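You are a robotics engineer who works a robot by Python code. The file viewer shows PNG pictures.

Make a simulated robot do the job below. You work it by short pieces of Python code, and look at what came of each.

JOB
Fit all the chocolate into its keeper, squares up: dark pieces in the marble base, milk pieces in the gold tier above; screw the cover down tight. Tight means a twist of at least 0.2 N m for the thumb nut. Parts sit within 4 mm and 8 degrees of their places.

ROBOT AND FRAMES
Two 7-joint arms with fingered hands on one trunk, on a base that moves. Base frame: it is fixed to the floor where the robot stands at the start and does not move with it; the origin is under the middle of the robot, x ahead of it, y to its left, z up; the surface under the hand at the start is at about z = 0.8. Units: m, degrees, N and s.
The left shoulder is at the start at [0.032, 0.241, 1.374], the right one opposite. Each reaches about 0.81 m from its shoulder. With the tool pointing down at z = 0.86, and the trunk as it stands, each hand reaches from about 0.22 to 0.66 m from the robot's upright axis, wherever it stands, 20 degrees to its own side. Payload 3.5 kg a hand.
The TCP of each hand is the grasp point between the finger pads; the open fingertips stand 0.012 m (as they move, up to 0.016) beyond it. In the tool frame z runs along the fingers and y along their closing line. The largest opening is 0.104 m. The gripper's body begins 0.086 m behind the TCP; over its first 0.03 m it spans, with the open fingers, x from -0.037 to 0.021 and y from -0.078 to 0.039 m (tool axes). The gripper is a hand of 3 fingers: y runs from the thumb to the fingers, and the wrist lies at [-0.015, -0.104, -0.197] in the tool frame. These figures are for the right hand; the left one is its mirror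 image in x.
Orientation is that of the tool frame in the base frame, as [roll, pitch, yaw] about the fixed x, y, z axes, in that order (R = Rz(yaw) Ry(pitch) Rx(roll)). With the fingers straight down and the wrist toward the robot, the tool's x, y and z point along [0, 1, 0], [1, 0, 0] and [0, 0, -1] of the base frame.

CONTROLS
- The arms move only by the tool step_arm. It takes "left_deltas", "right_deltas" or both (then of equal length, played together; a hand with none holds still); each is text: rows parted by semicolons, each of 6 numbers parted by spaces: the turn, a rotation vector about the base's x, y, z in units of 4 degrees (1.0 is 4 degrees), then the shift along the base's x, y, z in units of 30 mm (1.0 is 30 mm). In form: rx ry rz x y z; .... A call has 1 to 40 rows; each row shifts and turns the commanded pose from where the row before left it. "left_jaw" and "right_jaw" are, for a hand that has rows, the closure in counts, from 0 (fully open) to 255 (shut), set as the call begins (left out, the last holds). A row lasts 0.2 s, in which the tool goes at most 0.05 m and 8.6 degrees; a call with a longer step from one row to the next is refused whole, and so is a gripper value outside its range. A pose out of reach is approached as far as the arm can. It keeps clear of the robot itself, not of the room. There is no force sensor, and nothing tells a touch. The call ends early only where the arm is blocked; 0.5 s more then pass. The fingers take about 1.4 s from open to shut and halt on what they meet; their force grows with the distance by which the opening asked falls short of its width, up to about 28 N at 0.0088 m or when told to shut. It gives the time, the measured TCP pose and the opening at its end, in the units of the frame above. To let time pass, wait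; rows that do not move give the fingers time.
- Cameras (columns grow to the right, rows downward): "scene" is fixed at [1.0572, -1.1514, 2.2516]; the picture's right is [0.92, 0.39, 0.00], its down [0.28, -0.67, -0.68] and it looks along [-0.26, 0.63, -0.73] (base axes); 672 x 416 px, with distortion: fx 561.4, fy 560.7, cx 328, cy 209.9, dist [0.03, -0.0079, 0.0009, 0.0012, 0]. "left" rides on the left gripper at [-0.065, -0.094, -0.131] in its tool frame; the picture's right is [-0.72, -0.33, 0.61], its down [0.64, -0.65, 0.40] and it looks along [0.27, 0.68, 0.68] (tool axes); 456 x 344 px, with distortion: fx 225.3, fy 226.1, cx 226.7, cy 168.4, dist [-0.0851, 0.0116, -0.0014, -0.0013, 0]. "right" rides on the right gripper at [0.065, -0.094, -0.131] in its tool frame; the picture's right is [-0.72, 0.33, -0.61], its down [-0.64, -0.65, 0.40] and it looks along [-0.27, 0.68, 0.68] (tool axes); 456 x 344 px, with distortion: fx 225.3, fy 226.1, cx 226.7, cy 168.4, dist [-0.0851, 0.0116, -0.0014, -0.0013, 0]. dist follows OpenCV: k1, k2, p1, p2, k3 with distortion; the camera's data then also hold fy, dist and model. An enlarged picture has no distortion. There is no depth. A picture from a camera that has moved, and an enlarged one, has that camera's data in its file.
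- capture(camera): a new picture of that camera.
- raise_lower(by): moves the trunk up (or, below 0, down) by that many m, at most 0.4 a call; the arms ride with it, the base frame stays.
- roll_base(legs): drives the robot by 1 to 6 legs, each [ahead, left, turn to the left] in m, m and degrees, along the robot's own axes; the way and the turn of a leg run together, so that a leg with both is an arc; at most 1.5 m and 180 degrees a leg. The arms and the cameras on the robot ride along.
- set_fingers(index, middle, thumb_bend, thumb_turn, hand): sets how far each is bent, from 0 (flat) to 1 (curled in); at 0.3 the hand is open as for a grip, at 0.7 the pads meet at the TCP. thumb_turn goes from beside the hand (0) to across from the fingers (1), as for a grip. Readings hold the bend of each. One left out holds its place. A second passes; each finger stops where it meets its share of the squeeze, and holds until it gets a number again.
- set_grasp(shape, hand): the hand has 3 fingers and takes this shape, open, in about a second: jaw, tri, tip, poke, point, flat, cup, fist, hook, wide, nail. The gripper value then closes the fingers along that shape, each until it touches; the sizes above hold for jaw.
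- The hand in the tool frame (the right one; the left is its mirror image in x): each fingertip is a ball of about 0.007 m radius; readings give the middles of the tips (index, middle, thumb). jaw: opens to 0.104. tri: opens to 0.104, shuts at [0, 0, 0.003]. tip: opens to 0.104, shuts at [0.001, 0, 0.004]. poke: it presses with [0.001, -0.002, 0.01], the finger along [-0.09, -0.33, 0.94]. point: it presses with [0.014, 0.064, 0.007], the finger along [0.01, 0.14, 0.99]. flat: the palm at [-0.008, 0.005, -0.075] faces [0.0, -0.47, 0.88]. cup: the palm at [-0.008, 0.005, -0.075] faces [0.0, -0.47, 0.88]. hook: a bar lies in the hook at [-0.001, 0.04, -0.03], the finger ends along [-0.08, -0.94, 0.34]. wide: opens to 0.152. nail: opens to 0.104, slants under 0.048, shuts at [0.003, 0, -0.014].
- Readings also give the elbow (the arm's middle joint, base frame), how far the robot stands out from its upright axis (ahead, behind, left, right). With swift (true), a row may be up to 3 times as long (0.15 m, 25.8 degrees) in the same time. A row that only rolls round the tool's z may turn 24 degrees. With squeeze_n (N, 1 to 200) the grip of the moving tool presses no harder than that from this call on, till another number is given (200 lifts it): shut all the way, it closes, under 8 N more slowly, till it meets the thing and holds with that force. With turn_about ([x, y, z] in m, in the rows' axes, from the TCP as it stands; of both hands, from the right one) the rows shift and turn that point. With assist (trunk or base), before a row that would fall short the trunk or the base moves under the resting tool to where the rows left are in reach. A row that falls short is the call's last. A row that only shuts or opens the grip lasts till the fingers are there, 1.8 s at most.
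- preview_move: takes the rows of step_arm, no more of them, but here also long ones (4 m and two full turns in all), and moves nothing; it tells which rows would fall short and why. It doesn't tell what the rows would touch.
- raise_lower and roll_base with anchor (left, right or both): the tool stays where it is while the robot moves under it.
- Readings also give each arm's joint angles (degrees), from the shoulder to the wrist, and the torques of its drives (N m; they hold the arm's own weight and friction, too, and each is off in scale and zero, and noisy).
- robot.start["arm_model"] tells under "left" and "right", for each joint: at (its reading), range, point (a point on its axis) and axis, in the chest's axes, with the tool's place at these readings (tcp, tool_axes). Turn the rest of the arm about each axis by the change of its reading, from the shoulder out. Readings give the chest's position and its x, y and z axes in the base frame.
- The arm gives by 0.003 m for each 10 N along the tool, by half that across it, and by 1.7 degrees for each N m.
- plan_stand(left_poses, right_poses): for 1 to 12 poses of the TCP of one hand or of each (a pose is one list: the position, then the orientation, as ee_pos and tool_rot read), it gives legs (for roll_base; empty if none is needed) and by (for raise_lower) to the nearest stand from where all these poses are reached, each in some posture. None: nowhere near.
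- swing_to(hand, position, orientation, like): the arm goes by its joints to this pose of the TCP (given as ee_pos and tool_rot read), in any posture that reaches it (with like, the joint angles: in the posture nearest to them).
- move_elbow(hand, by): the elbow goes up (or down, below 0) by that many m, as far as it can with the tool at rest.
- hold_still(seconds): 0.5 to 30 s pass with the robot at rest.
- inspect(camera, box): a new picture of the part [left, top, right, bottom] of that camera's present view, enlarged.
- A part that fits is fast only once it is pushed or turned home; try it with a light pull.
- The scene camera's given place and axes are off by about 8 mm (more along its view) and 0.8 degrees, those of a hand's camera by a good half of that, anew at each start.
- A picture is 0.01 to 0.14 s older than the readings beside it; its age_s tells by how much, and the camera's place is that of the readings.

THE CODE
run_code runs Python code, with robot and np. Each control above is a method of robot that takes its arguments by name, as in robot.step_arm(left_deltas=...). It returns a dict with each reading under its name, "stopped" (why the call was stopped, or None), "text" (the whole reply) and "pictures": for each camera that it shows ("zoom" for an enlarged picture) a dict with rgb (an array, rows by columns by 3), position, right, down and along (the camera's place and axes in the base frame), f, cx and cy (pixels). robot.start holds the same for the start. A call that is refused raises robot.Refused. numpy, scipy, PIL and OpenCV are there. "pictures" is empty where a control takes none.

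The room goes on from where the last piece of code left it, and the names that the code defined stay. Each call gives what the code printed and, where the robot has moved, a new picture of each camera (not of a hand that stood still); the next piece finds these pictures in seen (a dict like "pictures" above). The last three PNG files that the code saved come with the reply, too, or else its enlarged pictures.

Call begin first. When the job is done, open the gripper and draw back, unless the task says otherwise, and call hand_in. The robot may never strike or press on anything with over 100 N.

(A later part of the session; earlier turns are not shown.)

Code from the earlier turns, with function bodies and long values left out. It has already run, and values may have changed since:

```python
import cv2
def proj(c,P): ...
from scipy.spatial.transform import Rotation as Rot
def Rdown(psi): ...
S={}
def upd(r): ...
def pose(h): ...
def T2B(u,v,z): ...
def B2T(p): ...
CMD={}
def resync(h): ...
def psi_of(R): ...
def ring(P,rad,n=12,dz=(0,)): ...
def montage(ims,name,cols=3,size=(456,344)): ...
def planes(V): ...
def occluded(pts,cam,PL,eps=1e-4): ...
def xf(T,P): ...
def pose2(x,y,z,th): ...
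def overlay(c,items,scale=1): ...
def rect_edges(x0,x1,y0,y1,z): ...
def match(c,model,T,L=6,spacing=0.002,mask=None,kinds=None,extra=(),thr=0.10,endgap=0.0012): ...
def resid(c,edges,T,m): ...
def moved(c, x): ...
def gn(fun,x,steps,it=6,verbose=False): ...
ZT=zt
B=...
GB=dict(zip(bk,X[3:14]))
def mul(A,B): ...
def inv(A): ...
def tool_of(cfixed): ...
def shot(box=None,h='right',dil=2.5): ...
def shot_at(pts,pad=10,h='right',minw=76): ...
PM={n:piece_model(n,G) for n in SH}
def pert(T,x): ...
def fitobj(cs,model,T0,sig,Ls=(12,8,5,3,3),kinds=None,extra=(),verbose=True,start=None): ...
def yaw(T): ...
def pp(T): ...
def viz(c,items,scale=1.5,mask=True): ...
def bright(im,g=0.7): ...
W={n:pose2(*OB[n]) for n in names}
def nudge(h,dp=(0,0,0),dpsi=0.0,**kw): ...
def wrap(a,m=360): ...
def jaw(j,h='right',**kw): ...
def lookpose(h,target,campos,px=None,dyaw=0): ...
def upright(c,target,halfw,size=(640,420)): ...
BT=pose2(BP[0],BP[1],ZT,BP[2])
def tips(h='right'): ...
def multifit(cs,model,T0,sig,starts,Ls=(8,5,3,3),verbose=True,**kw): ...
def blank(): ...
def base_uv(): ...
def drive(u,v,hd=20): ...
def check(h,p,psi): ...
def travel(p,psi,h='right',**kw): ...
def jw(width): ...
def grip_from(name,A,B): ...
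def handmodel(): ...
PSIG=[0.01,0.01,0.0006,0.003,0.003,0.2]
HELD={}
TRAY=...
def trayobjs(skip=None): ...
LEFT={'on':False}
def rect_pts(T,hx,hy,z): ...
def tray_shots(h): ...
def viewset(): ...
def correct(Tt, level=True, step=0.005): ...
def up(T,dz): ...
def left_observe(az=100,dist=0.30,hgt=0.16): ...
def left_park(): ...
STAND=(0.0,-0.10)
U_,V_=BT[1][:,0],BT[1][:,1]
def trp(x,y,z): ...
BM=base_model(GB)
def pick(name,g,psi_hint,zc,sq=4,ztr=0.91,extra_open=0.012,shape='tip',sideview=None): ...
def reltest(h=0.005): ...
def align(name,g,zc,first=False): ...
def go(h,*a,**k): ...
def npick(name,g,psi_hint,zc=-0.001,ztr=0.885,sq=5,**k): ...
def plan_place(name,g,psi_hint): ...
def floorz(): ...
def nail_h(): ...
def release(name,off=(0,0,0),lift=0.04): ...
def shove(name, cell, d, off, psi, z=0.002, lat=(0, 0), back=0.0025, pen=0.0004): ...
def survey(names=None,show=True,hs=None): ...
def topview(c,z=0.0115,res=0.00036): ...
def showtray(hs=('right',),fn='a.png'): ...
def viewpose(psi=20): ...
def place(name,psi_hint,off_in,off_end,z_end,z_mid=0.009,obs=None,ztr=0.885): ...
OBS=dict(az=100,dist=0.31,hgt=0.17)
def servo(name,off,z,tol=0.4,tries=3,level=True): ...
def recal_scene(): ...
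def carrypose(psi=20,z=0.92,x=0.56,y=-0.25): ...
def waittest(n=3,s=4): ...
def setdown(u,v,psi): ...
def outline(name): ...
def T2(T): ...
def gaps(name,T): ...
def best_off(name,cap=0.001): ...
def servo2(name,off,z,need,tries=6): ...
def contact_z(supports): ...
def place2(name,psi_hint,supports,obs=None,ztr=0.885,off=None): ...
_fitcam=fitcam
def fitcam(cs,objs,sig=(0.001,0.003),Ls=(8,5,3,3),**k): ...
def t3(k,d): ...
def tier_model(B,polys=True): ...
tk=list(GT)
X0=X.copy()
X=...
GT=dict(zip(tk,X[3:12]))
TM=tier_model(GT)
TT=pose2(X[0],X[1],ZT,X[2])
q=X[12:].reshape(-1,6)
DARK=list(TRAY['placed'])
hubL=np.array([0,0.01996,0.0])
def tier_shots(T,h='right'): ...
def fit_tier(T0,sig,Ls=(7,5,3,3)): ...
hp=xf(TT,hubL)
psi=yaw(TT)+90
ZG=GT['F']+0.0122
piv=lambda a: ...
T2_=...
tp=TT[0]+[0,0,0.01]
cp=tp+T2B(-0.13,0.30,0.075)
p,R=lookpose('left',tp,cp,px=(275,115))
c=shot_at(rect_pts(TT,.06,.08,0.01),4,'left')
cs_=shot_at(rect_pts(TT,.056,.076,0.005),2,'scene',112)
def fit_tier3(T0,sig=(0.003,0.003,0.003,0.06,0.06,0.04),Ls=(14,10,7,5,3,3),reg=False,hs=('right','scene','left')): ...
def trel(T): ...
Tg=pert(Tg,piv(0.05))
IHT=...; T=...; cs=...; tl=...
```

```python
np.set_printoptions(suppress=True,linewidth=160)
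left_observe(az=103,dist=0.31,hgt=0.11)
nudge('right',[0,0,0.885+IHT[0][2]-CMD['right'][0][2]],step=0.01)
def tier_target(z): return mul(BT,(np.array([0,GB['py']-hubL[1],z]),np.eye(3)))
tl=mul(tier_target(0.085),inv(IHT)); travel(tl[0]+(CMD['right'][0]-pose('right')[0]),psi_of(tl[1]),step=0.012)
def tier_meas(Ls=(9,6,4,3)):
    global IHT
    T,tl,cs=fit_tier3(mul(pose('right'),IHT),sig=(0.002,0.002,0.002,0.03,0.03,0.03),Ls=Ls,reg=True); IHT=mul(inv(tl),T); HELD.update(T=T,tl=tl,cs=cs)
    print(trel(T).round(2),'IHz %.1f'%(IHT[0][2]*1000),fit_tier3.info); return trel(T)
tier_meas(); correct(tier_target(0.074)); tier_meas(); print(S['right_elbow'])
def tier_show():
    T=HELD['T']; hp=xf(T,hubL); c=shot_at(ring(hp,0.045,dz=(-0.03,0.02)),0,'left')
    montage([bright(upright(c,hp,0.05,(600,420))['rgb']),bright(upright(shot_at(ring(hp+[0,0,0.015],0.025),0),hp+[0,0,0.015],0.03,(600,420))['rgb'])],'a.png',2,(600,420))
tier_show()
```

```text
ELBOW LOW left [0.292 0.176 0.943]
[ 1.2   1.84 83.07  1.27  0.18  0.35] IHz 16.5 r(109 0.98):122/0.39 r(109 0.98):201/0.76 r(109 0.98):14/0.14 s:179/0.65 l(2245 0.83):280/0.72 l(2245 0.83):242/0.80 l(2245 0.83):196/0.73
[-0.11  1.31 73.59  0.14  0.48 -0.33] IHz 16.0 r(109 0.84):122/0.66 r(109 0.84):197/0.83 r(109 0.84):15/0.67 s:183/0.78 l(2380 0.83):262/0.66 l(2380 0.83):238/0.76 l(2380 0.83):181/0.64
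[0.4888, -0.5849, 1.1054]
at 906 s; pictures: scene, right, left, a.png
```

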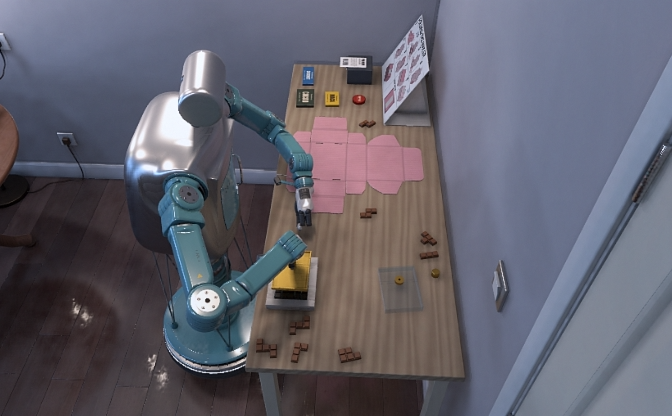

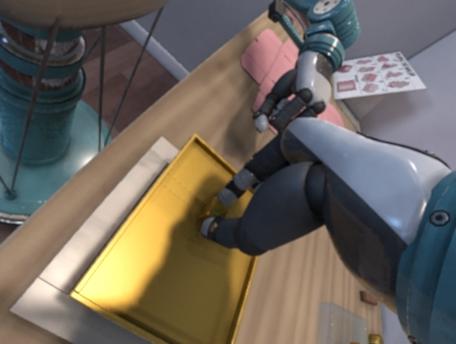

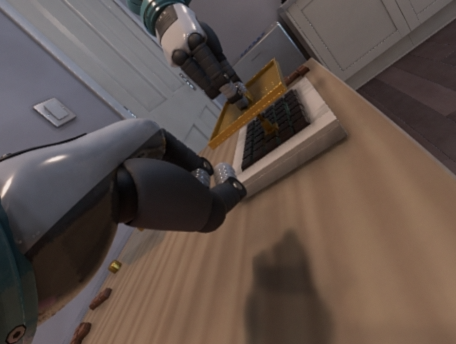

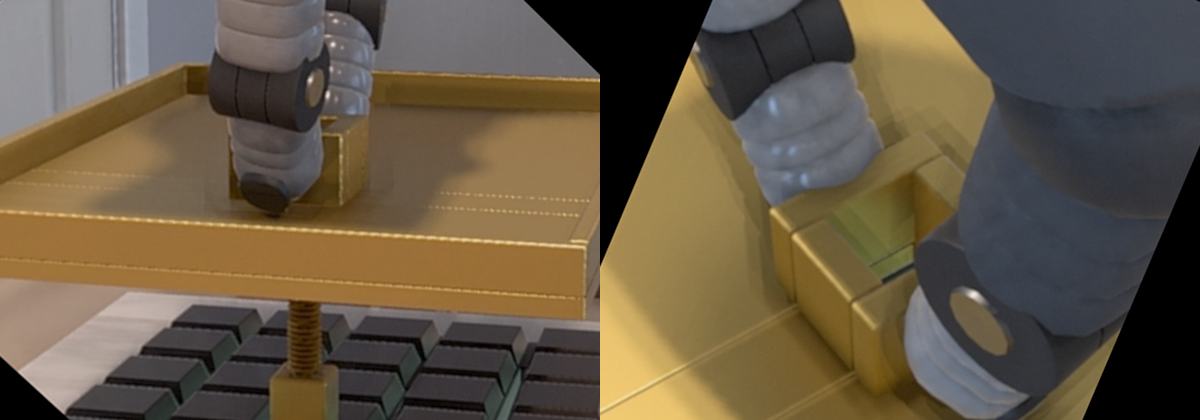

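```python
GB['py']=0.0199
correct(tier_target(0.066),step=0.002); tier_meas()
correct(tier_target(0.055),step=0.003); tier_meas()
correct(tier_target(0.047),step=0.002); tier_meas()
def circ(r,z,n=12): 
    a=np.arange(n+1)*2*np.pi/n; P=np.c_[r*np.cos(a),GB['py']+r*np.sin(a),np.full(n+1,z)]; return [(P[i],P[i+1]) for i in range(n)]
ROD=dict(polys=[],edges=np.array(circ(0.003,0.069)+circ(0.003,0.062)),kind=np.zeros(24))
def tier_show():
    T=HELD['T']; hp=xf(T,hubL)+[0,0,0.015]; ims=[]
    for h,c in (('right',HELD['cs'][2]),('left',HELD['cs'][-1])):
        ims.append(bright(overlay(upright(c,hp,0.02,(600,500)),[(TM,T,(0,0,255)),(ROD,BT,(255,0,0))])))
    montage(ims,'a.png',2,(600,500))
tier_show()
```

```text
[ 0.95 -1.25 67.16 -0.97  0.15 -0.02] IHz 16.4 r(109 0.97):122/0.71 r(109 0.97):196/0.82 r(109 0.97):15/0.80 s:185/0.87 l(2423 0.52):267/0.64 l(2423 0.52):236/0.74 l(2423 0.52):185/0.64
[-0.93  0.45 54.14 -0.08 -0.85 -0.22] IHz 18.3 r(52 0.96):123/0.80 r(52 0.96):206/0.76 r(52 0.96):17/0.29 s:187/0.86 l(1340 0.76):270/0.97 l(1340 0.76):231/0.98 l(1340 0.76):183/0.96
[ 1.21  0.07 46.69  1.76 -0.72  1.57] IHz 19.1 r(52 0.94):121/0.75 r(52 0.94):175/0.73 r(52 0.94):15/0.27 s:185/0.64 l(956 0.86):265/0.92 l(956 0.86):231/0.92 l(956 0.86):190/0.96
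at 910 s; pictures: scene, right, a.png
```

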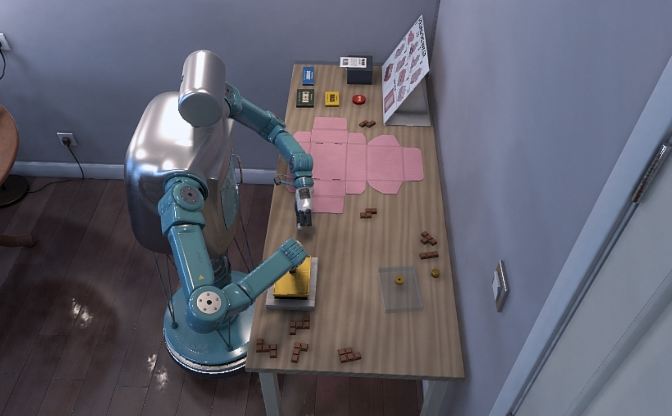

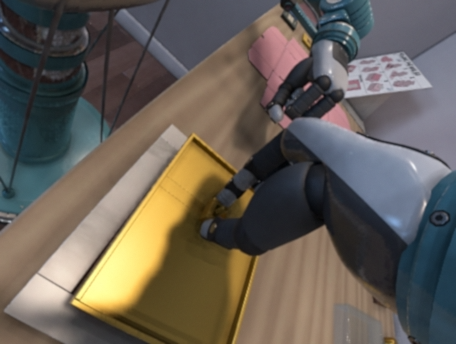

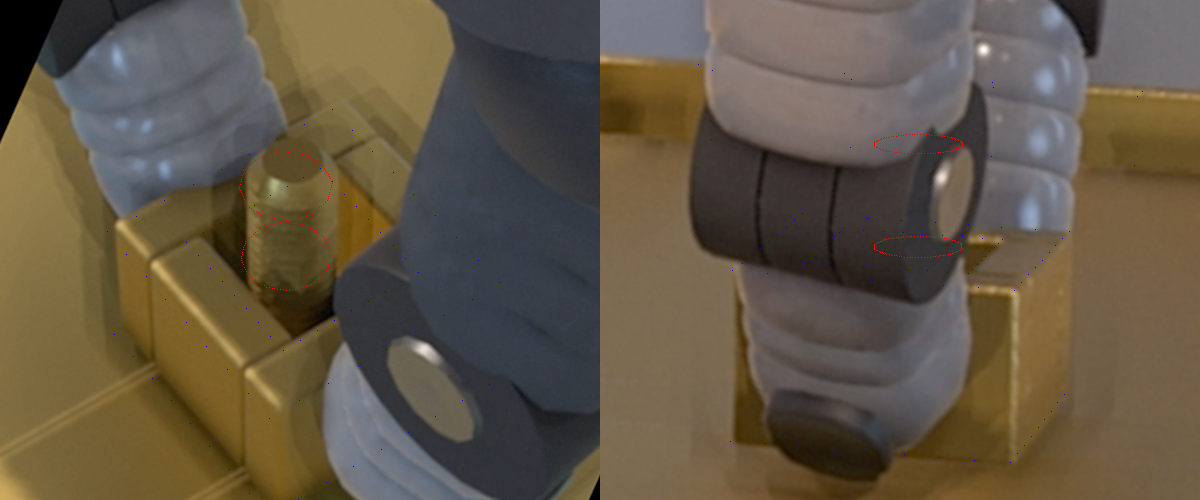

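```python
print('tcp z over table',(pose('right')[0][2]-ZT)*1000,(CMD['right'][0][2]-ZT)*1000)
IHT0=(np.array([0.0005,-0.0208,0.0161]),IHT[1])
hm=handmodel(); T0=mul(pose('right'),IHT0)
for h in ('right','left','scene'):
    tr=tray_shots(h)+([shot(None,h)] if h!='scene' else [])
    x=_fitcam(tr,[(BM,BT,(0,))]+([(BM,BT,(3,))] if h=='scene' else []),sig=(0.001,0.002),extra=[(TM,T0)]+([(hm,pose('right'))] if h!='right' else []),Ls=(7,4,3))
    sh=[moved(c,x) for c in tier_shots(T0,h)]
    st=[np.r_[0,0,dz,0,0,0] for dz in (-0.003,-0.0015,0,0.0015,0.003)]
    T=multifit(sh,TM,T0,(0.002,0.002,0.002,0.03,0.03,0.03),st,Ls=(5,4,3),kinds=(0,1,3,4,6),extra=[(hm,pose('right'))] if h!='right' else [],verbose=False)
    print(h,trel(T).round(2),'q %.2f'%fitobj.q, pp(mul(inv(tool_of(sh[0])),T)) if h=='right' else '')
    if h=='right': im1=bright(overlay(upright(sh[2],xf(T,hubL)+[0,0,0.015],0.02,(600,500)),[(TM,T,(0,0,255)),(ROD,BT,(255,0,0))]))
    if h=='left': im2=bright(overlay(upright(moved(tr[0],x),xf(T,hubL),0.09,(600,500)),[(TM,T,(0,0,255)),(BM,BT,(255,0,0))]))
montage([im1,im2],'a.png',2,(600,500))
```

```text
tcp z over table 65.40397725437953 64.70049353226548
 cam right n 89 inl 0.98 [0.45 0.36 1.09] [-0.03  0.04  0.  ]
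right [ 0.88 -3.39 49.29  2.47 -0.54  0.34] q 0.57 [0.0005 -0.0225 0.0165] yaw 179.83 tilt 177.08
 cam left n 174 inl 0.92 [0.3  1.02 0.15] [-0.04 -0.    0.05]
left [-0.5  -1.29 46.58  1.57 -0.64  1.11] q 0.65 
 cam scene n 129 inl 0.73 [-0.06  0.08 -0.09] [-0.05  0.   -0.01]
scene [ 0.81 -3.57 48.83  0.88  0.16  1.31] q 0.88
at 910 s; pictures: a.png
```

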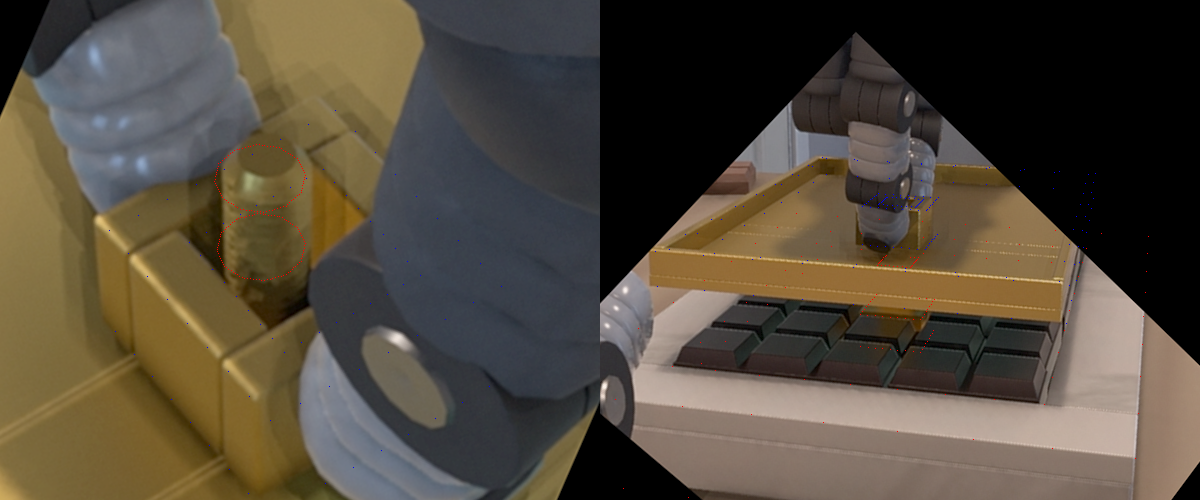

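```python
_tm=tier_model
def tier_model(B,polys=True):
    m=_tm(B,polys); wo,lo,wi,F,ph,pb=[B[k] for k in('wo','lo','wi','F','ph','pb')]; py=0.01996
    E=rect_edges(-wo,wo,-lo,lo,F)+[(np.array([s*pb,py+t*ph,F]),np.array([s*wi,py+t*ph,F])) for s in(-1,1) for t in(-1,1)]
    m['edges']=np.vstack([m['edges'],np.array(E)]); m['kind']=np.r_[m['kind'],[7]*4,[8]*4]; return m
GT.update(wo=0.0530,lo=0.0730,wi=0.0505,li=0.0705,H=0.0091,F=0.003,pH=0.0145); TM=tier_model(GT)
TK=(0,1,2,3,4,5,6,7,8)
def tier_views(T0,hs=('right','scene','left')):
    hm=handmodel(); tl=pose('right'); cs=[]
    for h in hs:
        sh=tier_shots(T0,h)
        if h!='scene':
            tr=tray_shots(h)+[shot(None,h)]
            x=_fitcam(tr,[(BM,BT,(0,1))],sig=(0.001,0.002),extra=[(TM,T0)]+[(PM[n],W[n]) for n in DARK]+([(hm,tl)] if h!='right' else []),Ls=(7,4,3),verbose=False); sh=[moved(c,x) for c in sh]
        if h=='right': tl=tool_of(sh[0])
        cs+=sh
    return cs,hm,tl
def tier_fit(cs,hm,tl,T0,starts,sig=(0.002,0.002,0.002,0.03,0.03,0.03),Ls=(6,4,3)):
    best=None; sig=np.array(sig)
    for s in starts:
        x=np.array(s,float)
        for L in Ls:
            T=pert(T0,x); MM=[(c,match(c,TM,T,L=L,mask=c.get('mask'),kinds=TK,spacing=0.003,extra=[(BM,BT)]+([(hm,tl)] if c['cam']!='right' else []))) for c in cs]
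            MM=[m for m in MM if m[1] is not None and len(m[1]['idx'])]
            def fun(x):
                T=pert(T0,x); r=np.concatenate([resid(c,TM['edges'],T,m)*m['w'] for c,m in MM]); return np.r_[r,2*x/sig],len(r)
            gn.c=max(0.8,L/4); x=gn(fun,x,np.array([1e-5]*3+[1e-4]*3),it=2)
        T=pert(T0,x); rr=[resid(c,TM['edges'],T,m) for c,m in MM]; q=sum((np.abs(r)<1.2).sum() for r in rr)/sum(m['tot'] for c,m in MM)
        if best is None or q>best[0]: best=(q,T,' '.join('%s:%d/%.2f'%(c['cam'][0],m['tot'],(np.abs(r)<1.2).sum()/m['tot']) for (c,m),r in zip(MM,rr)))
    return best
def tier_meas(wide=False):
    global IHT
    cs,hm,tl=tier_views(mul(pose('right'),IHT)); T0=mul(tl,IHT)
    st=[np.zeros(6)] if not wide else [np.r_[V_*dv+[0,0,dz],U_*a] for dv in (-0.001,0.001) for dz in (-0.001,0.001) for a in (-0.02,0,0.02)]
    q,T,info=tier_fit(cs,hm,tl,T0,st); IHT=mul(inv(tl),T); HELD.update(T=T,tl=tl,cs=cs)
    print(trel(T).round(2),'IH',(IHT[0]*1000).round(1),info); return trel(T)
IHT=(np.array([0.0005,-0.0208,0.0161]),Rot.from_euler('xyz',[180,0,180],degrees=True).as_matrix()@Rot.from_euler('x',1.0,degrees=True).as_matrix())
tier_meas(True); tier_show()
```

```text
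[ 1.21 -0.18 47.18  1.6  -0.71  1.36] IH [ -0.2 -19.3  18.1] r:192/0.81 r:306/0.75 r:31/0.48 s:261/0.61 l:436/0.77 l:351/0.70 l:317/0.63
at 910 s; pictures: a.png
```

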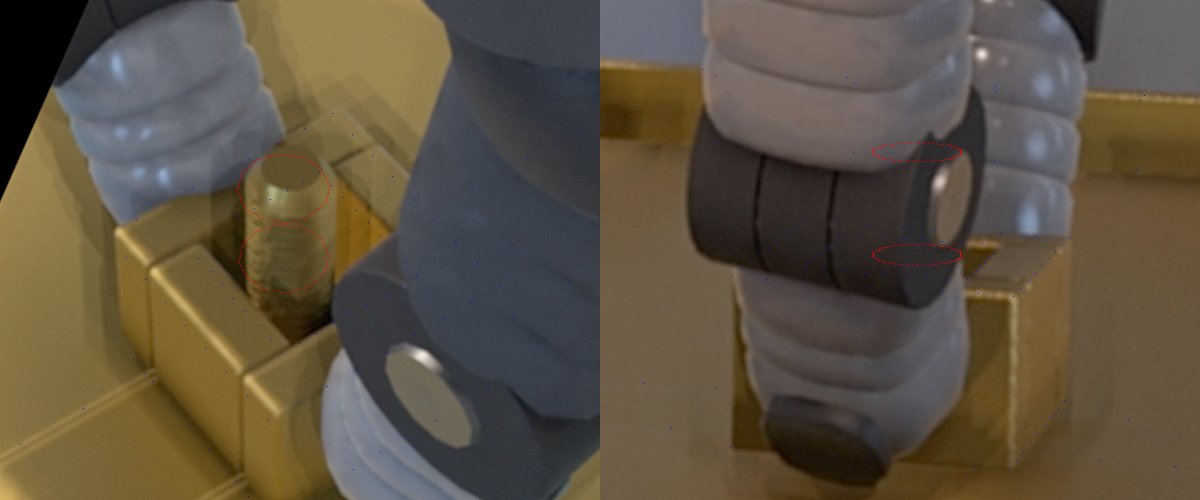

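```python
def overlay(c,items,scale=1):
    im=cv2.resize(c['rgb'],None,fx=scale,fy=scale,interpolation=cv2.INTER_CUBIC) if scale!=1 else c['rgb'].copy()
    for model,T,col in items:
        if 'PL' not in model: model['PL']=[planes(V) for V in model['polys']]
        PL=model['PL']; cl=(c['position']-T[0])@T[1]; E=model['edges']
        pts=np.vstack([np.linspace(A,B,max(4,int(np.linalg.norm(B-A)/0.0012))) for A,B in E])
        vis=~occluded(pts,cl,PL) if PL else np.ones(len(pts),bool)
        uv=(proj(c,xf(T,pts[vis]))+0.5)*scale-0.5
        for u in uv:
            if np.abs(u).max()<5000: cv2.circle(im,(int(round(u[0]*8)),int(round(u[1]*8))),7,col,-1,cv2.LINE_AA,3)
    return im
T=HELD['T']; cs=HELD['cs']
montage([bright(overlay(cs[i],[(TM,T,(0,0,255))],1.5)) for i in (0,2,5)]+[bright(overlay(upright(cs[3],T[0],0.11,(684,520)),[(TM,T,(0,0,255)),(BM,BT,(255,0,0))]))],'a.png',2,(684,520))
```

```text
at 910 s; pictures: a.png
```

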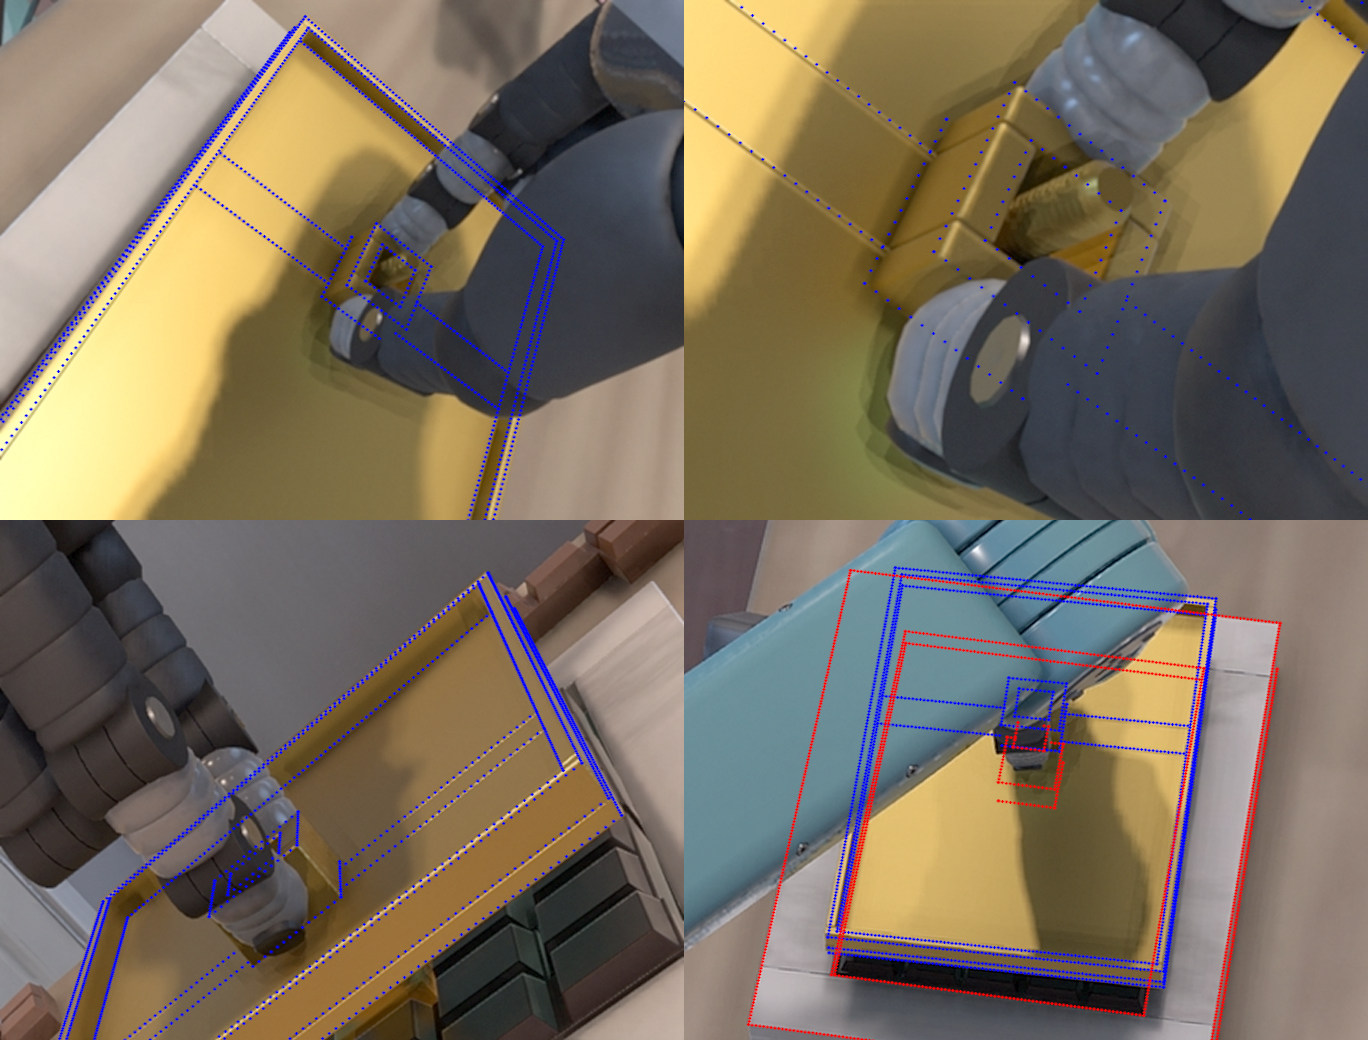

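```python
correct(tier_target(0.045),step=0.003); r=tier_meas()
if np.abs(r[:2]).max()>0.4: correct(tier_target(0.0445),step=0.003); r=tier_meas()
correct(tier_target(0.040),step=0.002); r=tier_meas(); print(tips())
T=HELD['T']; montage([bright(overlay(HELD['cs'][i],[(TM,T,(0,0,255))])) for i in (2,5)],'a.png',2)
```

```text
[-0.82  0.5  44.27  0.54  0.36  0.2 ] IH [ -0.3 -19.4  18.9] r:189/0.60 r:269/0.65 r:31/0.48 s:271/0.74 l:410/0.79 l:356/0.73 l:302/0.72
[-0.65 -0.23 45.03 -0.05 -0.43 -0.14] IH [ -0.2 -19.4  18.2] r:188/0.84 r:265/0.74 r:30/0.33 s:277/0.76 l:397/0.76 l:357/0.72 l:301/0.67
[ 0.34  0.02 40.03  0.06 -0.06 -0.24] IH [ -0.3 -19.3  19.5] r:190/0.58 r:271/0.54 r:31/0.35 s:272/0.71 l:407/0.77 l:350/0.76 l:295/0.74
w 12.9 idx [ 0.8 12.9  4.5] mid [ -8.5  -1.8 -58.8] thb [ -0.3 -15.2   3.3]
at 913 s; pictures: scene, right, a.png
```

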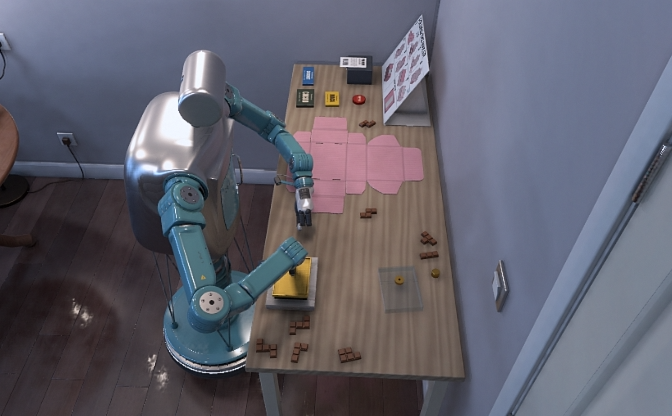

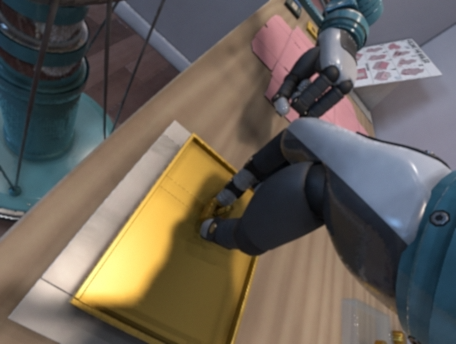

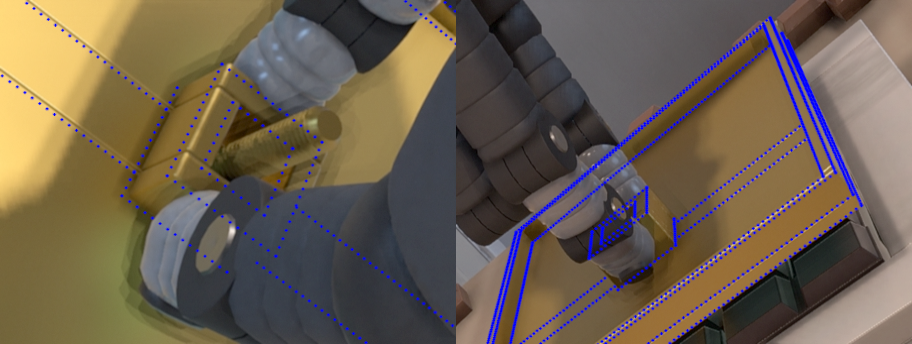

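```python
nudge('right',[0,0,-0.005],step=0.002); r=tier_meas()
nudge('right',[0,0,0.030-r[2]/1000],step=0.002); r=tier_meas()
if r[2]<32:
    jaw(jw(0.03),squeeze_n=200); nudge('right',[0,0,0.05],step=0.01); TT=HELD['T']; HELD.clear()
    viewpose()
    cs,hm,tl=tier_views(TT); q,TT,info=tier_fit(cs,hm,tl,TT,[np.r_[0,0,dz,0,0,0] for dz in (-0.001,0,0.001)]); print(trel(TT).round(2),info)
    montage([bright(overlay(cs[i],[(TM,TT,(0,0,255))])) for i in (0,2,5)],'a.png',3)
```

```text
[-0.42 -0.05 33.9   0.46 -0.51  0.12] IH [ -0.3 -19.2  18.5] r:188/0.77 r:264/0.61 r:29/0.55 s:269/0.63 l:400/0.73 l:361/0.74 l:303/0.72
[ 0.6  -0.16 30.94  0.1  -0.53 -0.1 ] IH [ -0.4 -19.4  17.8] r:186/0.75 r:263/0.72 r:27/0.56 s:270/0.68 l:397/0.66 l:351/0.61 l:302/0.60
Traceback (most recent call last):
  File "code79", line 6, in <module>
    viewpose()
    ~~~~~~~~^^
  File "code56", line 15, in viewpose
    travel(trp(-0.03,-0.045,0.11),psi)
    ~~~~~~^^^^^^^^^^^^^^^^^^^^^^^^^^^^
  File "code39", line 23, in travel
    if not t.startswith('every row is in reach'): raise RuntimeError(t)
                                                  ^^^^^^^^^^^^^^^^^^^^^
RuntimeError: right hand would fall short: row 7, 8, 9, 10, 11, 12, 13 (row 7: joint 4 at its end (1 is at the shoulder); short by 0.006 m and 7.0 degrees; the last pose is in reach with the trunk moved by 0.1 m; with assist the robot looks for a place from which the rows are in reach)
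right fingertips at the last pose, as now bent (base frame): [[0.556, -0.293, 0.922], [0.536, -0.31, 0.974], [0.513, -0.308, 0.925]]
at 918 s; pictures: scene, right, 1790_zoom.png, 1791_zoom.png, 1792_zoom.png
```

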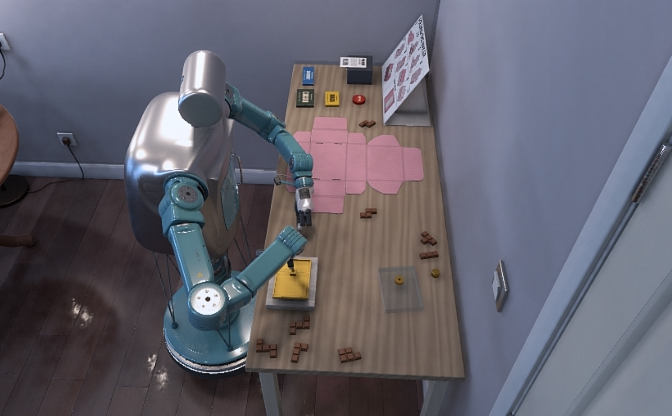

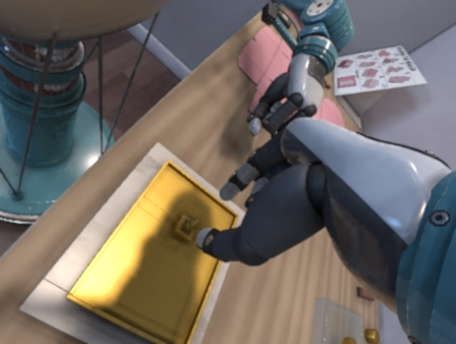

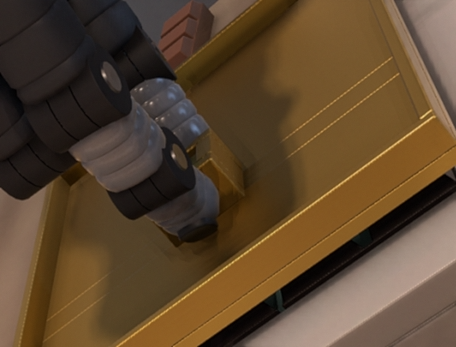

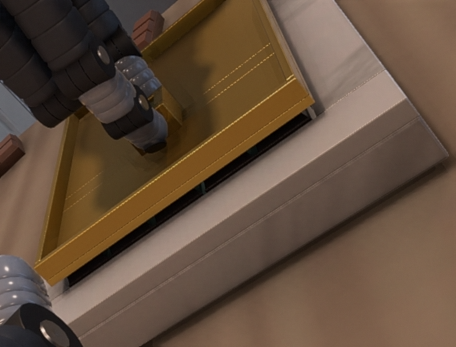

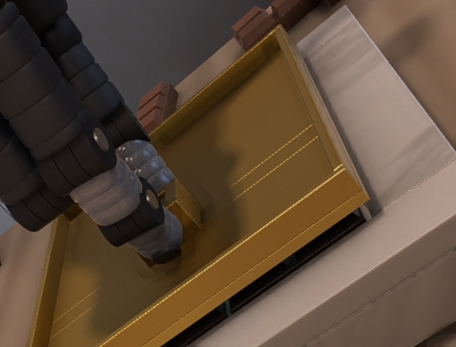

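```python
left_park(); carrypose(psi=60,z=0.93,x=0.52); drive(*STAND)
TT=pose2(TT[0][0],TT[0][1],ZT+0.030,yaw(TT))
TV=[]; hm=None
for (x,y,z,psi) in ((-0.02,-0.04,0.10,20),(-0.045,0.0,0.10,-15),(0.0,-0.06,0.10,70),(0.04,-0.03,0.10,120)):
    travel(trp(x,y,z),psi); TV.append(tier_shots(TT)+[shot_at(rect_pts(BT,.075,.095,0.025),2)])
travel(trp(0.05,0.15,0.12),60); TV.append(tier_shots(TT,'scene'))
tk=['wo','lo','wi','li','H','F','pb','pH','ph']
X=np.r_[TT[0],0,0,np.radians(yaw(TT)),[GT[k] for k in tk],np.zeros(6*len(TV))]; X0=X.copy()
def unp(x): return (x[:3],Rot.from_euler('xyz',x[3:6]).as_matrix()),dict(zip(tk,x[6:15])),x[15:].reshape(-1,6)
for L,gs in ((7,1e-5),(5,1e-5),(3,2e-4),(3,5e-4)):
    T,B,q=unp(X); mod=tier_model(B); MM=[]
    for i,v in enumerate(TV):
        for c in v:
            cm=moved(c,q[i]); m=match(cm,mod,T,L=L,mask=c.get('mask'),spacing=0.002,extra=[(BM,BT)]); m2=match(cm,BM,BT,L=L,mask=c.get('mask'),kinds=(0,),spacing=0.002,extra=[(mod,T)])
            if m is not None and len(m['idx']): MM.append((i,c,0,m))
            if m2 is not None and len(m2['idx']): MM.append((i,c,1,m2))
    def fun(x):
        T,B,q=unp(x); ed=tier_model(B,False)['edges']
        r=np.concatenate([resid(moved(c,q[i]),BM['edges'] if k else ed,BT if k else T,m)*m['w'] for i,c,k,m in MM])
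        return np.r_[r,(x[6:15]-X0[6:15])/gs,(q[:,:3]/0.0007).ravel()*3,(q[:,3:]/0.001).ravel()*3],len(r)
    gn.c=max(0.8,L/4); X=gn(fun,X,np.r_[[1e-5]*3,[1e-4]*3,[1e-5]*9,([1e-5]*3+[1e-4]*3)*len(TV)],it=2); r,nd=fun(X); T,B,q=unp(X)
    print(L,nd,np.median(np.abs(r[:nd])).round(2),trel(T).round(2),{k:round(v*1000,2) for k,v in B.items()})
print(np.c_[q[:,:3]*1000,np.degrees(q[:,3:])].round(2))
montage([bright(overlay(moved(TV[i][k],q[i]),[(tier_model(B),T,(0,0,255))],1.5)) for i,k in ((0,0),(2,2))],'a.png',2,(684,520))
```

```text
left err mm [ 31.8 -89.1 -39.4] deg [ -4.47  -7.51 -18.24] q [44.0, 55.9, -31.1, 143.9, 59.4, -76.6, 30.7] w 0.0
 elbow [ 0.298 -0.696  1.114]
drive None [-0.002 -0.1   19.6  ]
Traceback (most recent call last):
  File "code80", line 6, in <module>
    travel(trp(x,y,z),psi); TV.append(tier_shots(TT)+[shot_at(rect_pts(BT,.075,.095,0.025),2)])
    ~~~~~~^^^^^^^^^^^^^^^^
  File "code39", line 23, in travel
    if not t.startswith('every row is in reach'): raise RuntimeError(t)
                                                  ^^^^^^^^^^^^^^^^^^^^^
RuntimeError: right hand would fall short: row 4, 5 (row 4: joint 4 at its end (1 is at the shoulder); short by 0.006 m and 4.0 degrees; the last pose is in reach with the trunk moved by 0.05 m; with assist the robot looks for a place from which the rows are in reach)
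right fingertips at the last pose, as now bent (base frame): [[0.527, -0.271, 0.914], [0.499, -0.272, 0.965], [0.483, -0.259, 0.915]]
at 927 s; pictures: scene, right, left, 1809_zoom.png, 1810_zoom.png, 1811_zoom.png
```

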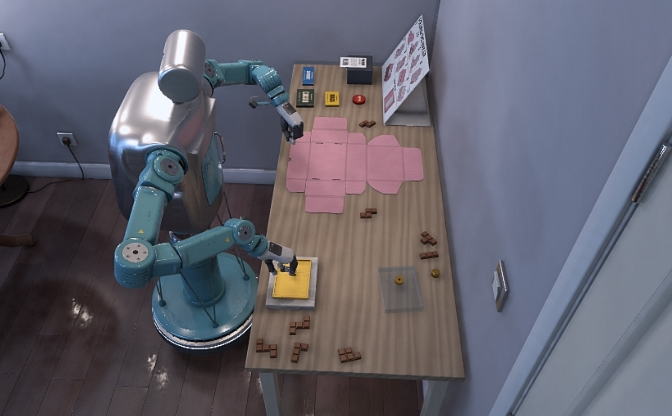

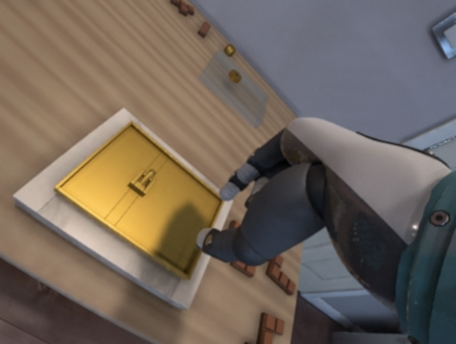

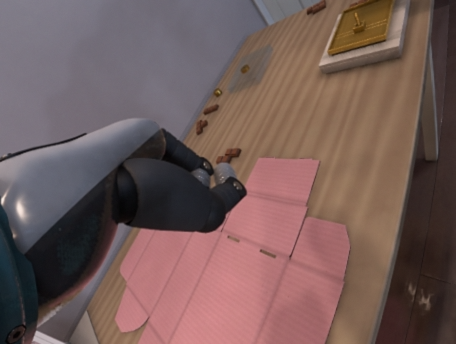

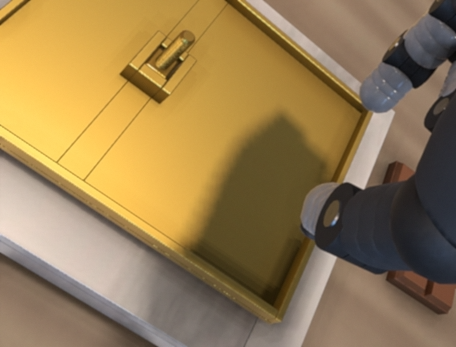

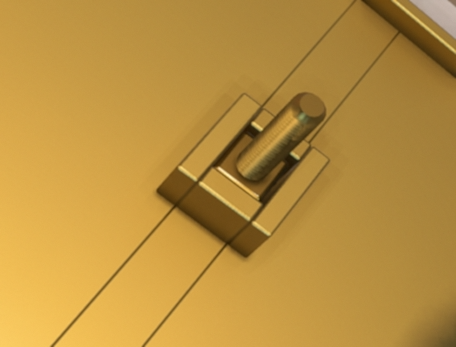

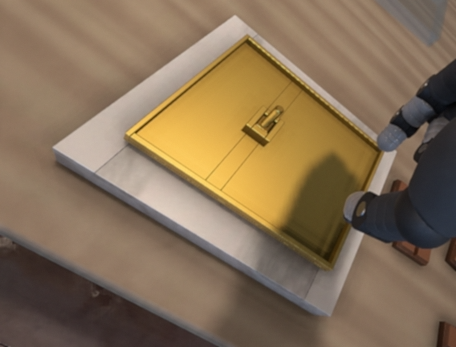

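```python
blank()
def left_park():
    u,v,h=base_uv(); go('left',CMD['left'][0]+[0,0,0.05],quiet=True); go('left',T2B(u+0.46,v+0.27,0.99),Rdown(-10),quiet=True); LEFT['on']=False
    if np.linalg.norm(pose('left')[0]-CMD['left'][0])>0.007: resync('left')
for (x,y,z,psi) in ((0.01,-0.02,0.10,-10),(0.0,-0.06,0.10,70),(0.04,-0.03,0.10,120)):
    travel(trp(x,y,z),psi); TV.append(tier_shots(TT)+[shot_at(rect_pts(BT,.075,.095,0.025),2)])
travel(trp(0.08,0.15,0.12),40); TV.append(tier_shots(TT,'scene'))
tk=['wo','lo','wi','li','H','F','pb','pH','ph']
X=np.r_[TT[0],0,0,np.radians(yaw(TT)),[GT[k] for k in tk],np.zeros(6*len(TV))]; X0=X.copy()
def unp(x): return (x[:3],Rot.from_euler('xyz',x[3:6]).as_matrix()),dict(zip(tk,x[6:15])),x[15:].reshape(-1,6)
for L,gs in ((7,1e-5),(5,1e-5),(3,2e-4),(3,5e-4)):
    T,B,q=unp(X); mod=tier_model(B); MM=[]
    for i,v in enumerate(TV):
        for c in v:
            cm=moved(c,q[i]); m=match(cm,mod,T,L=L,mask=c.get('mask'),spacing=0.002,extra=[(BM,BT)]); m2=match(cm,BM,BT,L=L,mask=c.get('mask'),kinds=(0,),spacing=0.002,extra=[(mod,T)])
            if m is not None and len(m['idx']): MM.append((i,c,0,m))
            if m2 is not None and len(m2['idx']): MM.append((i,c,1,m2))
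    def fun(x):
        T,B,q=unp(x); ed=tier_model(B,False)['edges']
        r=np.concatenate([resid(moved(c,q[i]),BM['edges'] if k else ed,BT if k else T,m)*m['w'] for i,c,k,m in MM])
        return np.r_[r,(x[6:15]-X0[6:15])/gs,(q[:,:3]/0.0007).ravel()*3,(q[:,3:]/0.001).ravel()*3],len(r)
    gn.c=max(0.8,L/4); X=gn(fun,X,np.r_[[1e-5]*3,[1e-4]*3,[1e-5]*9,([1e-5]*3+[1e-4]*3)*len(TV)],it=2); r,nd=fun(X); T,B,q=unp(X)
    print(L,nd,np.median(np.abs(r[:nd])).round(2),trel(T).round(2),{k:float(round(v*1000,2)) for k,v in B.items()})
print(np.c_[q[:,:3]*1000,np.degrees(q[:,3:])].round(2))
montage([bright(overlay(moved(TV[i][k],q[i]),[(tier_model(B),T,(0,0,255))],1.5)) for i,k in ((0,0),(2,2))],'a.png',2,(684,520))
```

```text
7 6645 0.59 [ 0.44 -0.26 30.23  0.03  0.01 -0.16] {'wo': 52.98, 'lo': 72.95, 'wi': 50.54, 'li': 70.53, 'H': 9.09, 'F': 3.01, 'pb': 9.35, 'pH': 14.51, 'ph': 5.47}
5 6689 0.46 [ 0.38 -0.34 30.5   0.08 -0.03 -0.18] {'wo': 53.01, 'lo': 72.99, 'wi': 50.5, 'li': 70.52, 'H': 9.11, 'F': 2.99, 'pb': 9.36, 'pH': 14.5, 'ph': 5.51}
3 6712 0.37 [ 0.4  -0.34 30.24  0.05 -0.15 -0.2 ] {'wo': 53.09, 'lo': 73.06, 'wi': 50.45, 'li': 70.54, 'H': 9.62, 'F': 3.26, 'pb': 9.34, 'pH': 14.74, 'ph': 5.56}
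3 6708 0.37 [ 0.4  -0.34 30.01  0.05 -0.17 -0.2 ] {'wo': 53.08, 'lo': 73.08, 'wi': 50.45, 'li': 70.56, 'H': 9.88, 'F': 3.46, 'pb': 9.34, 'pH': 14.97, 'ph': 5.6}
[[-0.92 -0.32  0.86 -0.02 -0.02  0.01]
 [ 0.16 -0.09 -0.55 -0.02 -0.    0.  ]
 [-0.76  0.91  1.51 -0.03 -0.01 -0.04]
 [ 0.33 -0.83  0.65  0.05  0.03 -0.01]
 [ 0.03  0.02 -0.14  0.01  0.   -0.01]]
at 937 s; pictures: scene, right, a.png
```

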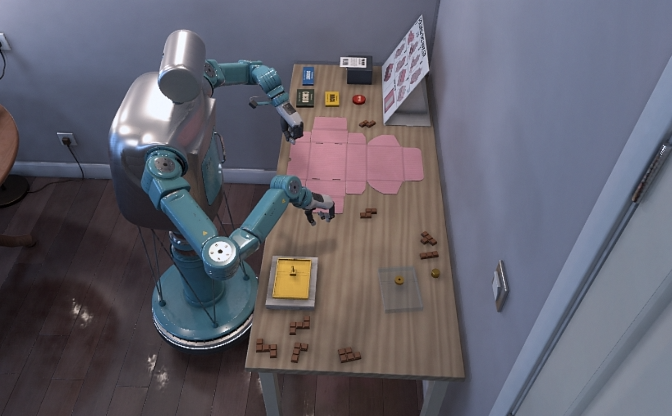

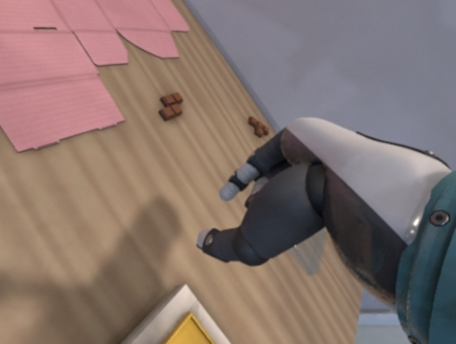

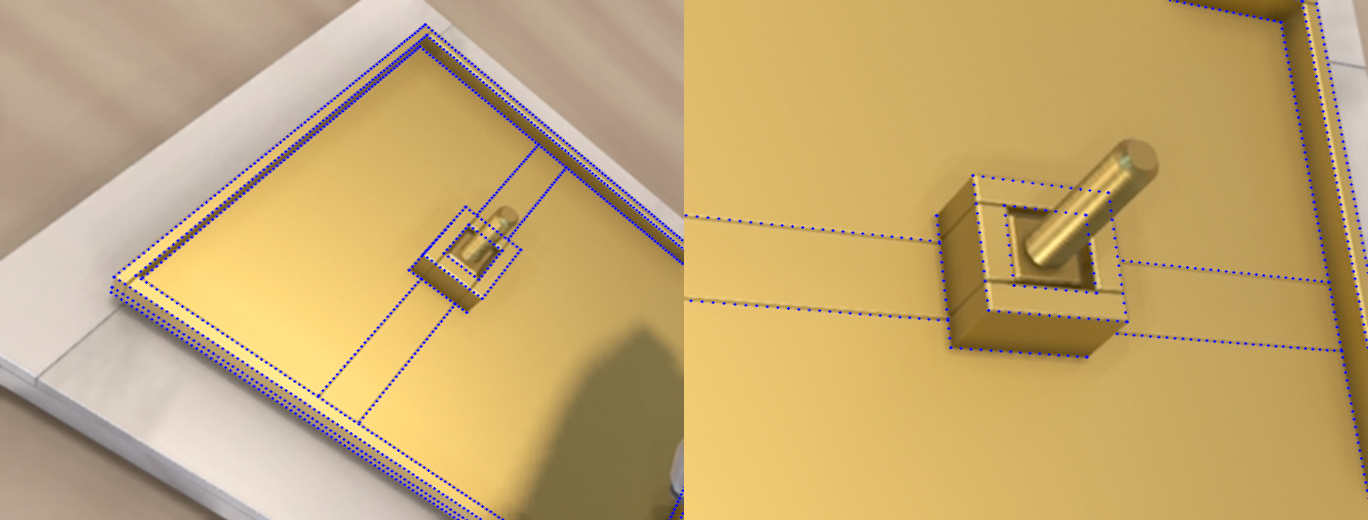

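```python
blank()
GT=B; TM=tier_model(GT); TT=pose2(T[0][0],T[0][1],T[0][2],yaw(T))
WD={n:W.pop(n) for n in DARK}
TRAY.update(T=TT,model=TM,kinds=(0,1,2,4,5,6,8),floor=GT['F'],rim=GT['H'],wi=GT['wi'],li=GT['li'],pb=GT['pb'],placed=[],static=[(BM,BT,(0,))])
def register(cs,objs,extra):
    coarse=[o if o[0] is not TM else (o[0],o[1],(4,6)) for o in objs]
    x=_fitcam(cs,coarse,sig=(0.0015,0.003),extra=extra,verbose=False,Ls=(10,6) if cs[0]['cam']=='left' else (7,5))
    return _fitcam(cs,objs,sig=(0.0015,0.003),extra=extra,verbose=False,Ls=(3,3),x0=x)
def fitcam(cs,objs,sig=(0.001,0.003),Ls=(8,5,3,3),**k):
    if Ls==(6,4,3): return register(cs,objs,k.get('extra',()))
    return _fitcam(cs,objs,sig=sig,Ls=Ls,**k)
def tray_shots(h):
    T=TRAY['T']; out=[]
    if h=='scene': return [shot_at(rect_pts(T,.075,.095,0),2,'scene',112)]
    for cx,cy in ((0,0.045),(0,-0.045)):
        c=shot_at(rect_pts((xf(T,np.array([cx,cy,0])),T[1]),.072,.046,0),2,h)
        if c is not None: out.append(c)
    return out or [shot(None,h)]
def post_clear(tl,model=None):
    m=model or handmodel(); zs=np.arange(0.046,0.0705,0.002); pts=xf(BT,np.c_[np.zeros_like(zs),np.full_like(zs,0.0199),zs])
    q=xf(inv(tl),pts); d=1
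    for V in m['polys']:
        eq=planes(V); d=min(d,((q@eq[:,:3].T+eq[:,3]).max(1)-0.003).min())
    return d
def retier():
    hm=handmodel(); tl=pose('right'); cs=[]; occ=[(PM[n],W[n]) for n in TRAY['placed']]
    for h in viewset():
        sh=tray_shots(h); ex=occ+[(TM,TRAY['T'])]+([(hm,tl)] if h!='right' else [])
        x=_fitcam(sh,[(BM,BT,(0,))],sig=(0.001,0.002) if h!='scene' else (0.0003,0.0002),extra=ex,verbose=False,Ls=(8,4,3)); cs+=[moved(c,x) for c in sh]
    x=np.zeros(6); T0=TRAY['T']; sig=np.array([0.0005,0.0005,1e-5,1e-5,1e-5,0.03])
    for L in (6,4,3):
        MM=[(c,match(c,TM,pert(T0,x),L=L,mask=c.get('mask'),kinds=(0,1,4,6,8),extra=occ+([(hm,tl)] if c['cam']!='right' else []))) for c in cs]; MM=[m for m in MM if m[1] is not None and len(m[1]['idx'])]
        def fun(x):
            r=np.concatenate([resid(c,TM['edges'],pert(T0,x),m)*m['w'] for c,m in MM]); return np.r_[r,2*x/sig],len(r)
        gn.c=max(0.8,L/4); x=gn(fun,x,np.array([1e-5]*3+[1e-4]*3),it=2)
    T=pert(T0,x); D=mul(T,inv(T0))
    if np.linalg.norm(x[:2])>0.0003 or abs(x[5])>0.004:
        for n in TRAY['placed']: W[n]=mul(D,W[n])
        TRAY['T']=T; print(' tier moved')
    print(' tier',trel(T).round(2))
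def viewpose(psi=25):
    z=ZT+0.11
    if CMD['right'][0][2]<z: nudge('right',[0,0,z-CMD['right'][0][2]],step=0.02)
    travel(trp(-0.02,-0.045,0.09),psi)
gJ=grip_from('mJ',(0.78,5.05),(-0.78,5.05)); print(gJ,yaw(W['mJ'])+gJ['dpsi'])
carrypose(psi=60,z=0.92,x=0.50,y=-0.28); drive(0.02,-0.36)
gp=xf(W['mJ'],gJ['mid']); print(check('right',[gp[0],gp[1],0.90],193))
```

```text
{'mid': array([-0.0049899 , -0.00399192,  0.        ]), 'dpsi': np.float64(180.0), 'w': np.float64(0.017136996903175626)} 193.32888163699988
 elbow [ 0.191 -0.611  1.125]
drive None [ 0.021 -0.355 19.6  ]
every row is in reach
right fingertips at the last pose, as now bent (base frame): [[0.633, -0.463, 0.897], [0.658, -0.448, 0.948], [0.678, -0.452, 0.898]]
at 941 s; pictures: scene, right, left
```

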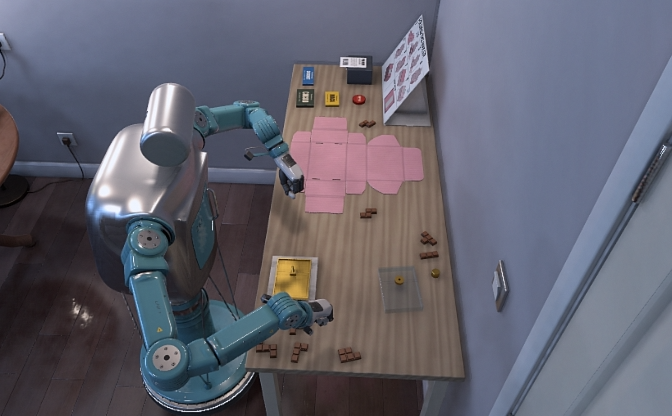

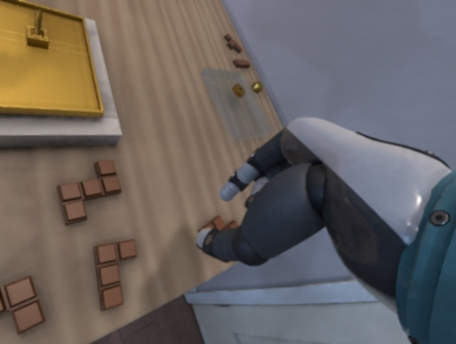

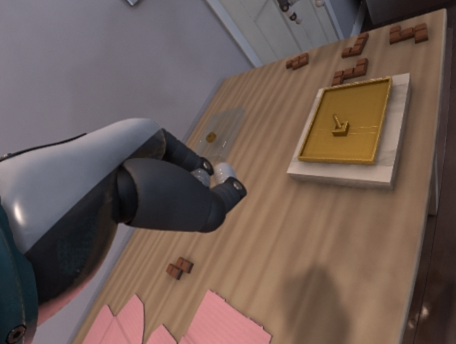

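```python
blank()
npick('mJ',gJ,193,zc=-0.001,ztr=0.895); print(S['right_joint angles'],B2T(S['right_elbow']))
drive(*STAND)
RIM=GT['H']-GT['F']
T=place2('mJ',200,(0.0,RIM),obs=OBS,ztr=0.895,off=(0.0003,-0.0003,0))
```

```text
align [ -0.4   1.9 -15.1] -0.1 q 0.84 n 132
 align [ -0.4   1.2 -14.2] -0.1 q 0.82 n 147
 align [ 0.5 -0.3 -0.8] 0.1 q 0.85 n 152
  w 12.4 idx [  2.   13.1 -12.7] mid [ -9.8  -2.8 -57.7] thb [  2.7 -17.3 -15. ]
  IH [-0.0014 -0.0057 0.0000] yaw -89.56 tilt 179.58 q 0.85
  IH [-0.0015 -0.0059 -0.0000] yaw -89.47 tilt 178.07 q 0.71 w 11.8 idx [  3.2  12.8 -11.7] mid [ -9.8  -2.8 -57.7] thb [  3.2 -15.5 -14.6]
[91.1, 44.7, -93.1, 81.3, 111.6, -107.8, -134.3] [ 0.32850673 -0.79031792  1.1397    ]
drive None [ 0.005 -0.092 19.5  ]
 best [ 0.87 -0.68  0.01] clear 1.71
 post clearance 7.2 contact z 3.0
 held du 0.05 dv -1.37 dz 16.97 | ru -0.0 rv 0.3 yaw 0.28  tcp-floor 17.2 r(557 0.80):122/0.98 s:147/0.73 l(828 0.82):239/0.64
    du 0.16 dv -0.10 dz 8.56 | ru 0.1 rv 0.2 yaw -0.15 clear 0.94 q 0.78
    du 0.08 dv -1.19 dz 3.38 | ru 0.3 rv 0.4 yaw -0.26 clear 0.80 q 0.79
 rest mJ du 0.30 dv -1.61 dz -0.01 | ru -0.2 rv 0.0 yaw -1.23 r(1088 0.81):208/1.00 s:204/0.80 l(1036 0.78):273/0.71
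at 971 s; pictures: scene, right, left, a.png
```

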